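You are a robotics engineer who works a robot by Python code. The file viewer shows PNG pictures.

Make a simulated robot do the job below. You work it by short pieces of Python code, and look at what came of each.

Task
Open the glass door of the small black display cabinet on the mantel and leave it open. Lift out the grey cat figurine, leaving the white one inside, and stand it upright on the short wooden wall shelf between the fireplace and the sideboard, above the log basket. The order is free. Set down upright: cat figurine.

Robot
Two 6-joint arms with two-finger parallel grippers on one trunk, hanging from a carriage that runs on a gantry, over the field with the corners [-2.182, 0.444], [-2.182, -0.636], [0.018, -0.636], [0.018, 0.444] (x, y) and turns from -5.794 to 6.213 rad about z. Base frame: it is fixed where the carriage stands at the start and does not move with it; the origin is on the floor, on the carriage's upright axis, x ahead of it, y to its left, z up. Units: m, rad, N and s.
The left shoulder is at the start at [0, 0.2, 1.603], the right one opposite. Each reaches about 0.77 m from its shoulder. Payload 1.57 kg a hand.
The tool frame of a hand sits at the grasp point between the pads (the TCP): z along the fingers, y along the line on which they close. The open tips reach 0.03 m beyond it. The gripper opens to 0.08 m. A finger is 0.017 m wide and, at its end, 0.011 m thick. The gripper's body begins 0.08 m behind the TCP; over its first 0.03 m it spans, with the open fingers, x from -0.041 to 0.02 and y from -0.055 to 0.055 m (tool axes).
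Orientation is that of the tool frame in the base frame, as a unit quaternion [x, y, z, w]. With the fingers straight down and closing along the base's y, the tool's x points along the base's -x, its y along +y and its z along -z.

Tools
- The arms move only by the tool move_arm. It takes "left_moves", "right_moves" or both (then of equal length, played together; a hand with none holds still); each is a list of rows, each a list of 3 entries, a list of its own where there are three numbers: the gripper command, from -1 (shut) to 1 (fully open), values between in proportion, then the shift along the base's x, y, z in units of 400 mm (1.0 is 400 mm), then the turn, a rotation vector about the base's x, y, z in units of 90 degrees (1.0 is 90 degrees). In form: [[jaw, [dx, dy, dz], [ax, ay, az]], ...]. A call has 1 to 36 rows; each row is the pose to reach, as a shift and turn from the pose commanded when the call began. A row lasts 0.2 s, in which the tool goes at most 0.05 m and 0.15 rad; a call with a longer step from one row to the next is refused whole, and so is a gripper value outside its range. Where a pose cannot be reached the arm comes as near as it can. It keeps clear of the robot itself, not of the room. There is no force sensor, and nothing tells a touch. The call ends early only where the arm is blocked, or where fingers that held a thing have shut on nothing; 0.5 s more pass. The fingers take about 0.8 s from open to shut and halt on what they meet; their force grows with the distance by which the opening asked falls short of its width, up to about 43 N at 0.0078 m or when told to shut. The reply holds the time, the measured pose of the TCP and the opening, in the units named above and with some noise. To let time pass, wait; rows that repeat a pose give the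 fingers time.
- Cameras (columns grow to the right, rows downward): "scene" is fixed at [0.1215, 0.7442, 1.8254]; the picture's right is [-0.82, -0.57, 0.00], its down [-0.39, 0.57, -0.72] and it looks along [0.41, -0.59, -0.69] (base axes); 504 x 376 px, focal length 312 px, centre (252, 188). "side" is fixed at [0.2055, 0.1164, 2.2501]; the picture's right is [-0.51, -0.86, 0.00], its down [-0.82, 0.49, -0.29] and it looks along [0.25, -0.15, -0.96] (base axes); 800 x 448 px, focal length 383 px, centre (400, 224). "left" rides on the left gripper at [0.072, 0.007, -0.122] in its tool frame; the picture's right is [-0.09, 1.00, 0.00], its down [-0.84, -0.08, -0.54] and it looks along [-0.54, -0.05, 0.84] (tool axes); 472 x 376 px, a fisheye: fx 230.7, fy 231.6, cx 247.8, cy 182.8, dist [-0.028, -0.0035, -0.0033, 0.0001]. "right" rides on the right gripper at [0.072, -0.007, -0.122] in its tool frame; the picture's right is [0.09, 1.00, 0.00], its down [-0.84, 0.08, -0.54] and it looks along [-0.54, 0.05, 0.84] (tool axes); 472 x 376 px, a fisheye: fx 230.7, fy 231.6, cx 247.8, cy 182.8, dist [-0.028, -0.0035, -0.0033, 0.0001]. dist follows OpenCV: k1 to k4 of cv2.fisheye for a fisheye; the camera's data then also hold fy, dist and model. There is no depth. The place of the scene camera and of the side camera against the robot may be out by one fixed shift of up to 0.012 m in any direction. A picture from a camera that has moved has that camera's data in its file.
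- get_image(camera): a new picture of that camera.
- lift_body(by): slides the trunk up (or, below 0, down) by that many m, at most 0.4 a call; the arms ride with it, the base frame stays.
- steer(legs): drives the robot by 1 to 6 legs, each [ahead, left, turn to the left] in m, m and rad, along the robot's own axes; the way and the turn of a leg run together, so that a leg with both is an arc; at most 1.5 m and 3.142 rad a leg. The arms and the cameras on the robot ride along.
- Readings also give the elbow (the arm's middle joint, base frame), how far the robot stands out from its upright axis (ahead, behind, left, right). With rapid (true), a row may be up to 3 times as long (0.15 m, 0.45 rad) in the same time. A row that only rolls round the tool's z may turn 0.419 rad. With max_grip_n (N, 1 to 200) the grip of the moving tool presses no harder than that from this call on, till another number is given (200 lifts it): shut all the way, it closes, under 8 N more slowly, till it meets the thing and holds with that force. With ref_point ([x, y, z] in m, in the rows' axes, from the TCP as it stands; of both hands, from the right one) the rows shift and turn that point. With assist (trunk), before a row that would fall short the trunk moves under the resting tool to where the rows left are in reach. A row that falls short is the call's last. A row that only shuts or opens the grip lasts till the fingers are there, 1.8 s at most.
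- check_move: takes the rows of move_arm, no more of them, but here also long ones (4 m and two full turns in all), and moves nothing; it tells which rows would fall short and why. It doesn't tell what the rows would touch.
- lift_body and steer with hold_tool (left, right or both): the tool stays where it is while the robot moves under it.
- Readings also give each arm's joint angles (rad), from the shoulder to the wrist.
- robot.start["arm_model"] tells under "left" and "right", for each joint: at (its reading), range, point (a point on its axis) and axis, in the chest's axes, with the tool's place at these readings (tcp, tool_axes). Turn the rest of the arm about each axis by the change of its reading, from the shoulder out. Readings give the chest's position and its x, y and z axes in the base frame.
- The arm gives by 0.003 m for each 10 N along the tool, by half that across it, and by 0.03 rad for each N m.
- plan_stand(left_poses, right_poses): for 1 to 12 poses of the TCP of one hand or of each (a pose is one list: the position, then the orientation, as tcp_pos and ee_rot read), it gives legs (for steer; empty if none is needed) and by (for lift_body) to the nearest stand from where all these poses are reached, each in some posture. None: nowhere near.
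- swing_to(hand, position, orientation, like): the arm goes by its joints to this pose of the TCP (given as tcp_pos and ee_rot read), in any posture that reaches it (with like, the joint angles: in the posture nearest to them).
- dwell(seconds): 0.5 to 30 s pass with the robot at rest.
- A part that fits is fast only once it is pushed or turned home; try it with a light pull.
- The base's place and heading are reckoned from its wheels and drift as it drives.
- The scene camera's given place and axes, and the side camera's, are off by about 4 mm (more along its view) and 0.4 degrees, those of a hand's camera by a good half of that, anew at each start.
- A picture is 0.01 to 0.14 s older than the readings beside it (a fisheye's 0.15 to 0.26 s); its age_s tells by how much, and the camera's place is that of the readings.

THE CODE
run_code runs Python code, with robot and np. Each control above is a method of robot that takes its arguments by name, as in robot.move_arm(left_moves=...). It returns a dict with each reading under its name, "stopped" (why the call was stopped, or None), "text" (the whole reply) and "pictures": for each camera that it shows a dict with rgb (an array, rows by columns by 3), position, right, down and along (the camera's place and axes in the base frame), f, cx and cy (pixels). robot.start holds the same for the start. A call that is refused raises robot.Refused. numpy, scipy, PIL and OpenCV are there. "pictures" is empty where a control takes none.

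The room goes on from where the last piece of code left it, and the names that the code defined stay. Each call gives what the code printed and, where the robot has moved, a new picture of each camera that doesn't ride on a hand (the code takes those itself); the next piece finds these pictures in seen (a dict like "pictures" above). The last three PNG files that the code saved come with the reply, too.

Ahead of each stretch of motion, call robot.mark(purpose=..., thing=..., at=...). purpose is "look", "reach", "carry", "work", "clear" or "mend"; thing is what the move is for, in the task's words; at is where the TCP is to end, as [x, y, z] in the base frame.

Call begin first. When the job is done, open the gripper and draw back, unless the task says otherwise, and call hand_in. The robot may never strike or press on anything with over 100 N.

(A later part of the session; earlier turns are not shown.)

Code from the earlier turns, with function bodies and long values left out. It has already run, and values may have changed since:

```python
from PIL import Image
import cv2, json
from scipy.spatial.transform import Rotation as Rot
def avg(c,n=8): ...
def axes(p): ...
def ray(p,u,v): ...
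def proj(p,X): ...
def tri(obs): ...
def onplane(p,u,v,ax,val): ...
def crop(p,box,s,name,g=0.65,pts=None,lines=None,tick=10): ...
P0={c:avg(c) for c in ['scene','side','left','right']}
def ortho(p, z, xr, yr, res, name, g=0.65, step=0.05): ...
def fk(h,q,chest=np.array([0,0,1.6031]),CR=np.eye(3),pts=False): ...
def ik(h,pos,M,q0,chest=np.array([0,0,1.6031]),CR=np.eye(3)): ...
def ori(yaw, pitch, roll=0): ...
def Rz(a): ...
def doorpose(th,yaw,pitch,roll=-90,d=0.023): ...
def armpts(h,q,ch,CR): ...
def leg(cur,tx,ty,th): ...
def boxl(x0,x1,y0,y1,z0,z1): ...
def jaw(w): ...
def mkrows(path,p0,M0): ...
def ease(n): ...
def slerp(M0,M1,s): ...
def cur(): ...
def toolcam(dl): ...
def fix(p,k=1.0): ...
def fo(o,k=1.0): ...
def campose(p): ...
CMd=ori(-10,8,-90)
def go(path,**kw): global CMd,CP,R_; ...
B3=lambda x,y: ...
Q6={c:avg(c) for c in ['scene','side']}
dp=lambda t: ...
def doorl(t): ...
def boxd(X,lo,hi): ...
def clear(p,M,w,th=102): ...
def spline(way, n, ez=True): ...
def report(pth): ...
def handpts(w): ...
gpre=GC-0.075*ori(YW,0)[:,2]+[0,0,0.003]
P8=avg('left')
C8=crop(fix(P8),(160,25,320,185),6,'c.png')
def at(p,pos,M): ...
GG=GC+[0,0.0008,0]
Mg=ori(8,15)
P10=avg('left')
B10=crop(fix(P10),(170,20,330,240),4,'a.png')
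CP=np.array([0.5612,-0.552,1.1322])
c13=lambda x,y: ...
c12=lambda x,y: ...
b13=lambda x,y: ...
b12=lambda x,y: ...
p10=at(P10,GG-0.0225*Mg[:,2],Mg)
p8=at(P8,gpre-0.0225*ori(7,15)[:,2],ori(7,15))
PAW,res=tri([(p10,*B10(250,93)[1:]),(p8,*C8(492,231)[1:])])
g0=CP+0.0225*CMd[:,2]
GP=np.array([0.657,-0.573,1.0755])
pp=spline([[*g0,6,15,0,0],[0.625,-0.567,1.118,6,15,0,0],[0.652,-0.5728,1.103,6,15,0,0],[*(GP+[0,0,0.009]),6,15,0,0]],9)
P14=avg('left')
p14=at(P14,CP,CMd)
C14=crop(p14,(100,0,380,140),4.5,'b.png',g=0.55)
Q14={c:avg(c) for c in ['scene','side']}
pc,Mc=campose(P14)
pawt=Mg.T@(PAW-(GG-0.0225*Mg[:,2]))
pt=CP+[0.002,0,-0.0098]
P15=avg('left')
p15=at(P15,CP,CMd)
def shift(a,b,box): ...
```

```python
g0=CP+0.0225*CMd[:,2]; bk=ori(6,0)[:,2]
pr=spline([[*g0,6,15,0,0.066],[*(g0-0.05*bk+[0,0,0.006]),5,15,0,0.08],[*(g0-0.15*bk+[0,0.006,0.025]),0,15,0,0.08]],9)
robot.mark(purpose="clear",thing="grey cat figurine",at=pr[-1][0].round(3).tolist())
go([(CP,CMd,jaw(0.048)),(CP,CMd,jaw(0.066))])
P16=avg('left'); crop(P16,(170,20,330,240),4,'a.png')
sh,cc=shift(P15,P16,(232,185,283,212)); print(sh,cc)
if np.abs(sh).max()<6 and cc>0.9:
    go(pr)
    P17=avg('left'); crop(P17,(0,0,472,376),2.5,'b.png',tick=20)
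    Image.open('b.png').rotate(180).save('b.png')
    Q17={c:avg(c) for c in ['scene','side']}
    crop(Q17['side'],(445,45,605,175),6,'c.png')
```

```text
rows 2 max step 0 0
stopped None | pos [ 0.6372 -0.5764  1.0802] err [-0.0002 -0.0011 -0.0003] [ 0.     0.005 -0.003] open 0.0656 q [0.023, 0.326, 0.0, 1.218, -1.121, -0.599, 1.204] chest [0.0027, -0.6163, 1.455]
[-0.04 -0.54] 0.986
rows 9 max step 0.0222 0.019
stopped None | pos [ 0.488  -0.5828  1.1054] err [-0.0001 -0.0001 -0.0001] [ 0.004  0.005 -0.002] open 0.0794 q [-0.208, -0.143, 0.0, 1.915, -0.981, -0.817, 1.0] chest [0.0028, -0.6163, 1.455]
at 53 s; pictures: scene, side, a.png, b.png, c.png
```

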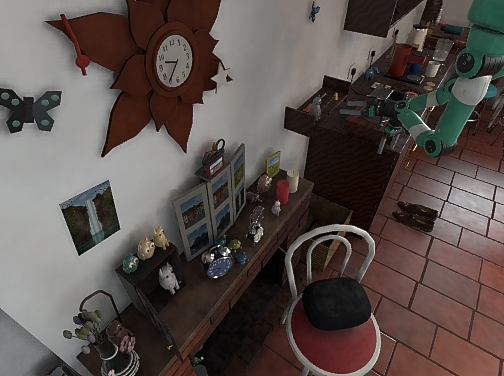

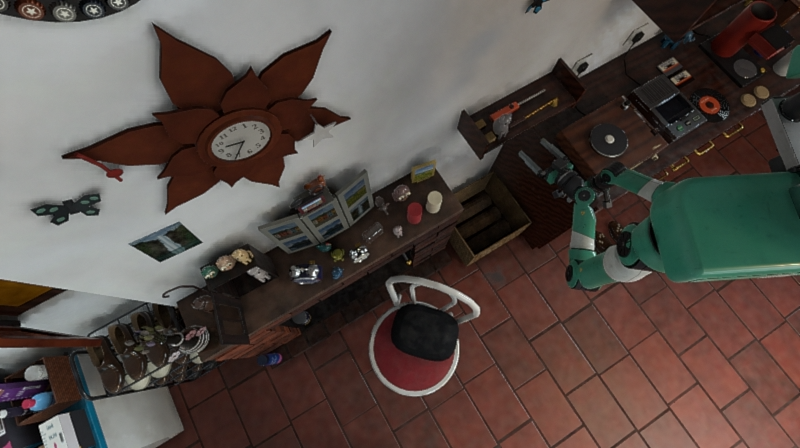

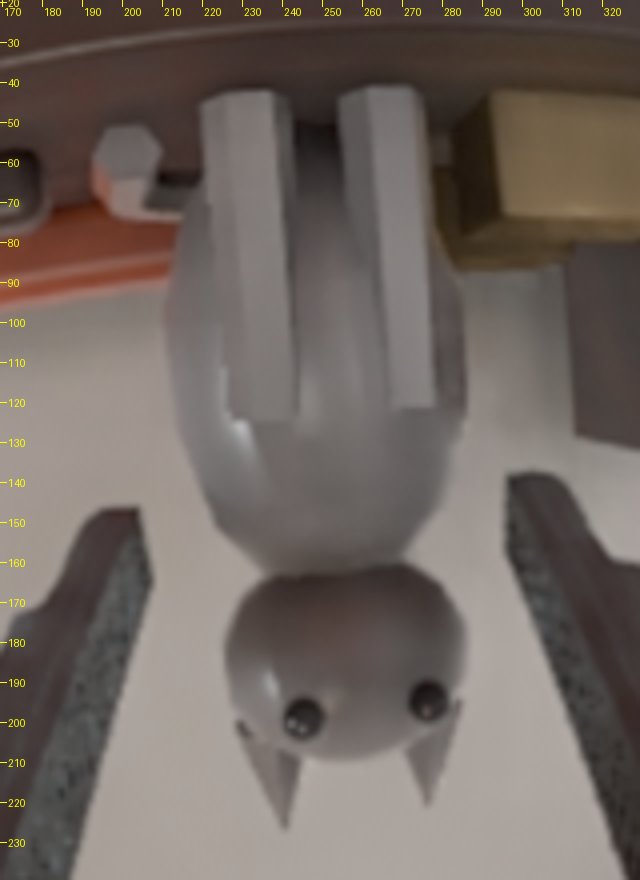

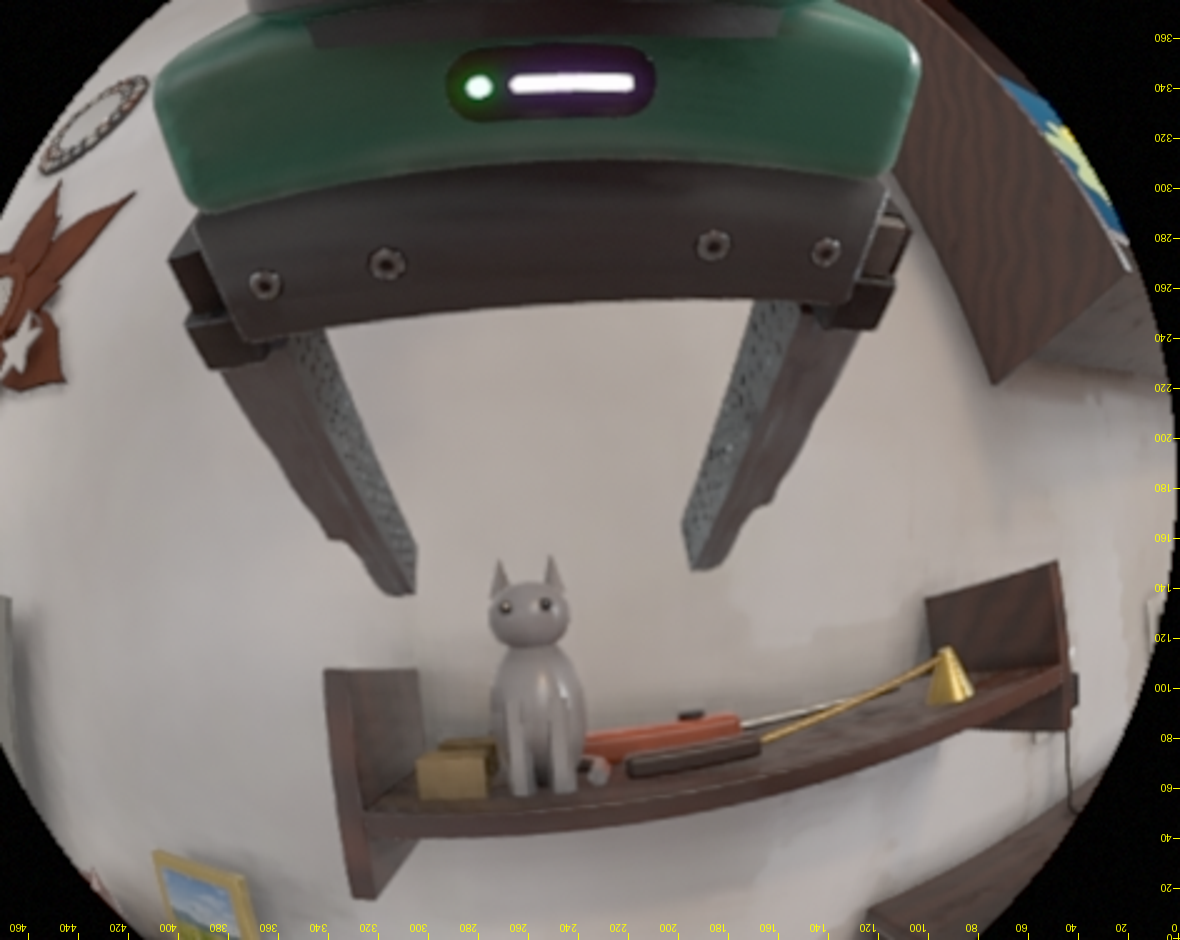

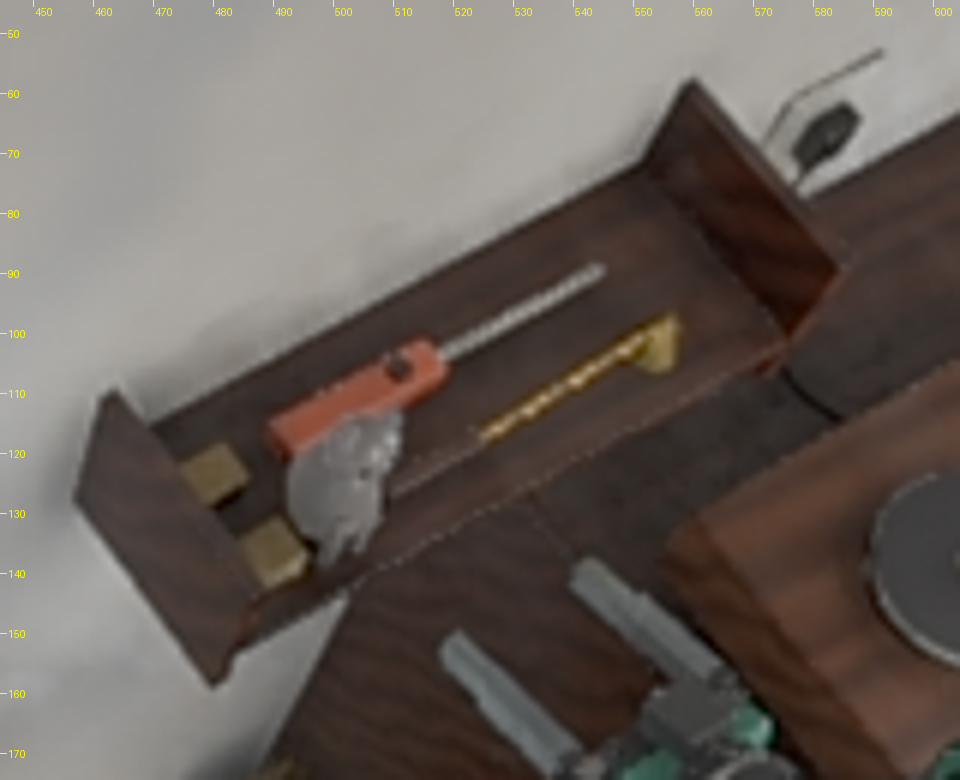

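```python
for c,n in (('scene','a.png'),('side','b.png')):
    a=P0[c]['rgbf']; b=Q17[c]['rgbf']; k=np.median((a+1)/(b+1))
    d=np.clip(np.abs(a-b*k)*5,0,255).astype(np.uint8)
    im=Image.fromarray(d); im.resize((int(im.width*1.6),int(im.height*1.6))).save(n)
crop(Q17['side'],(150,215,350,375),5,'c.png',tick=20)
```

```text
at 53 s; pictures: a.png, b.png, c.png
```

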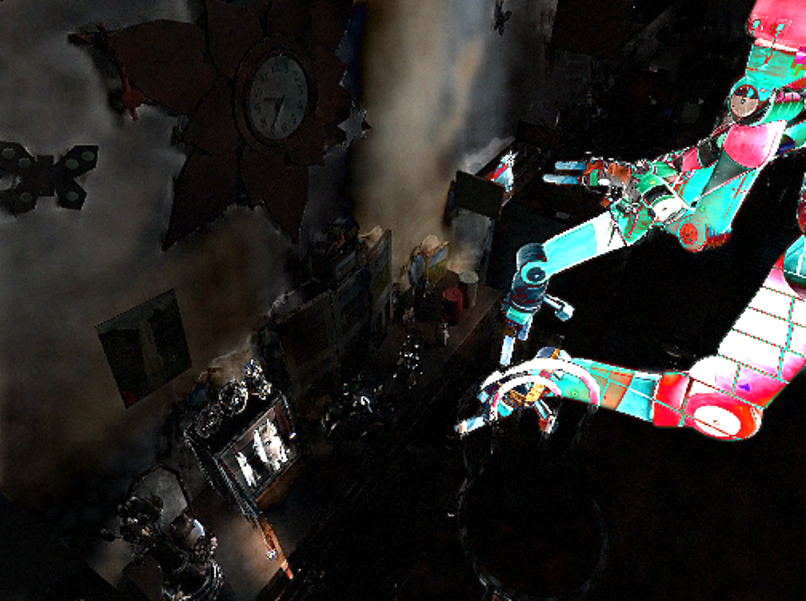

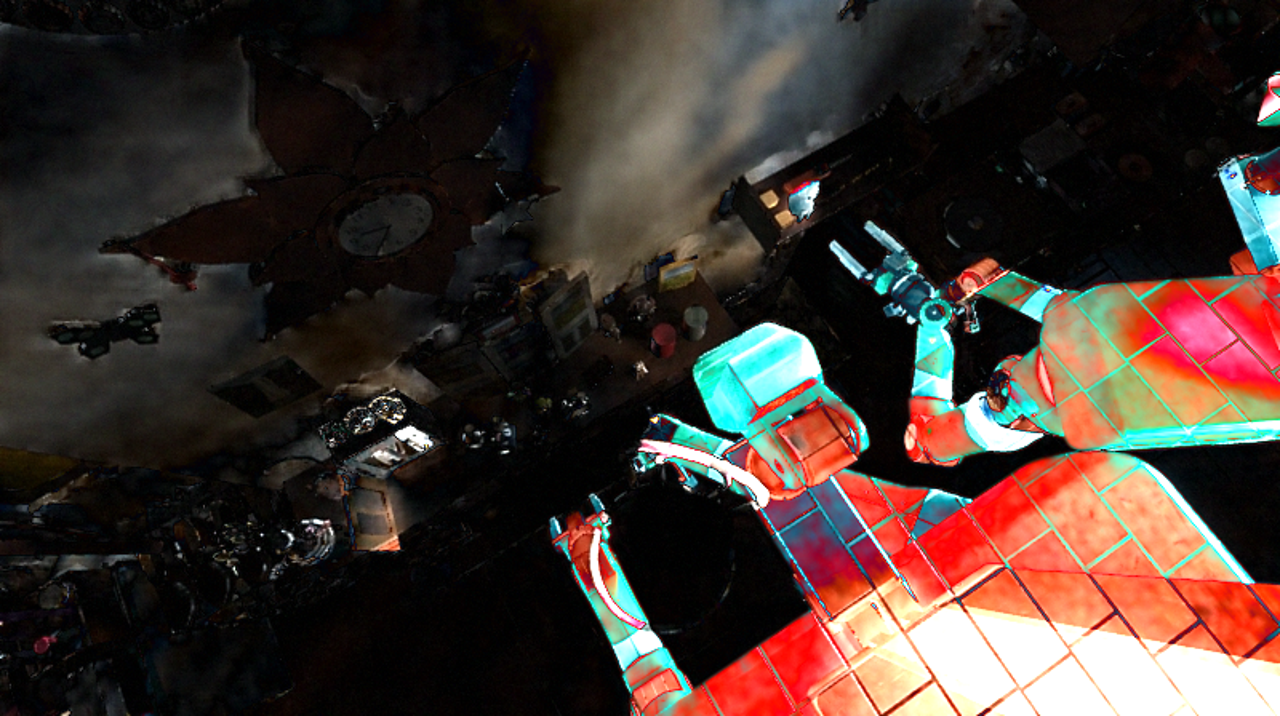

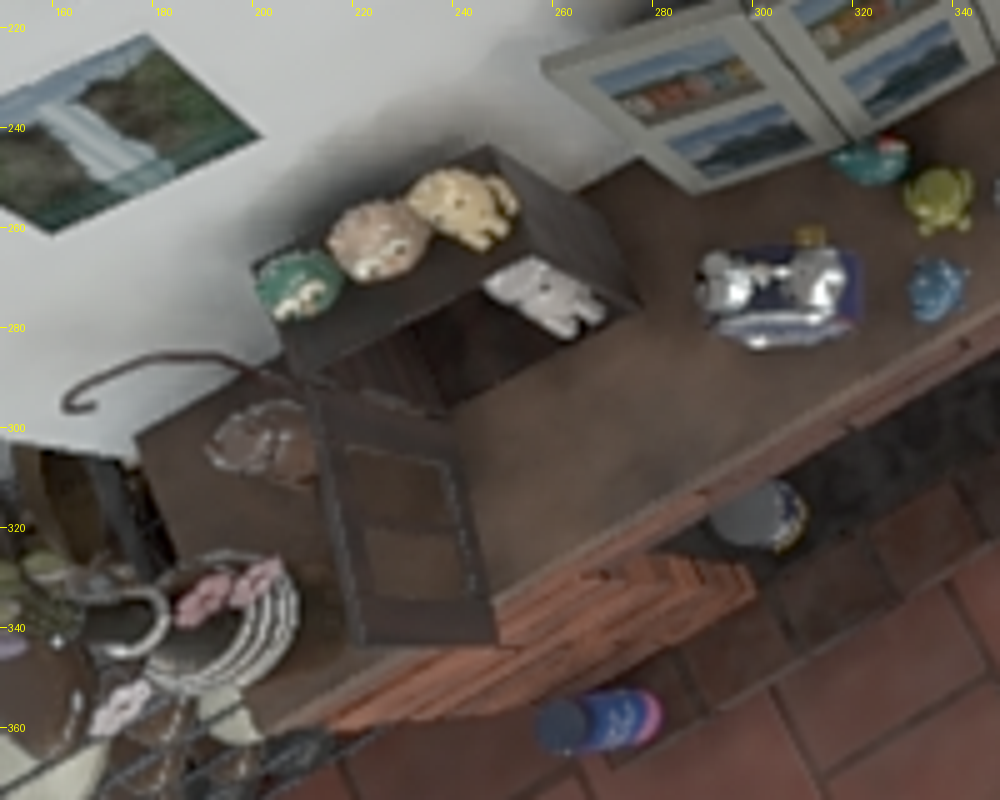

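```python
for n,q in (('after door 80',Q6),('end',Q17)):
    print(n,'side',shift(P0['side'],q['side'],(195,240,255,272)),'scene',shift(P0['scene'],q['scene'],(112,232,170,262)))
print('mm per px: side',1.38/383*1000,'scene',1.0/312*1000)
```

```text
after door 80 side (array([-0.11, -0.18], dtype=float32), 0.962) scene (array([ 0.01, -0.08], dtype=float32), 0.992)
end side (array([-0.16,  0.4 ], dtype=float32), 0.959) scene (array([0.34, 0.2 ], dtype=float32), 0.984)
mm per px: side 3.6031331592689293 scene 3.205128205128205
at 53 s; pictures: none, as the robot has not moved
```

Request:
hand_in()

```text
Handed in.
```

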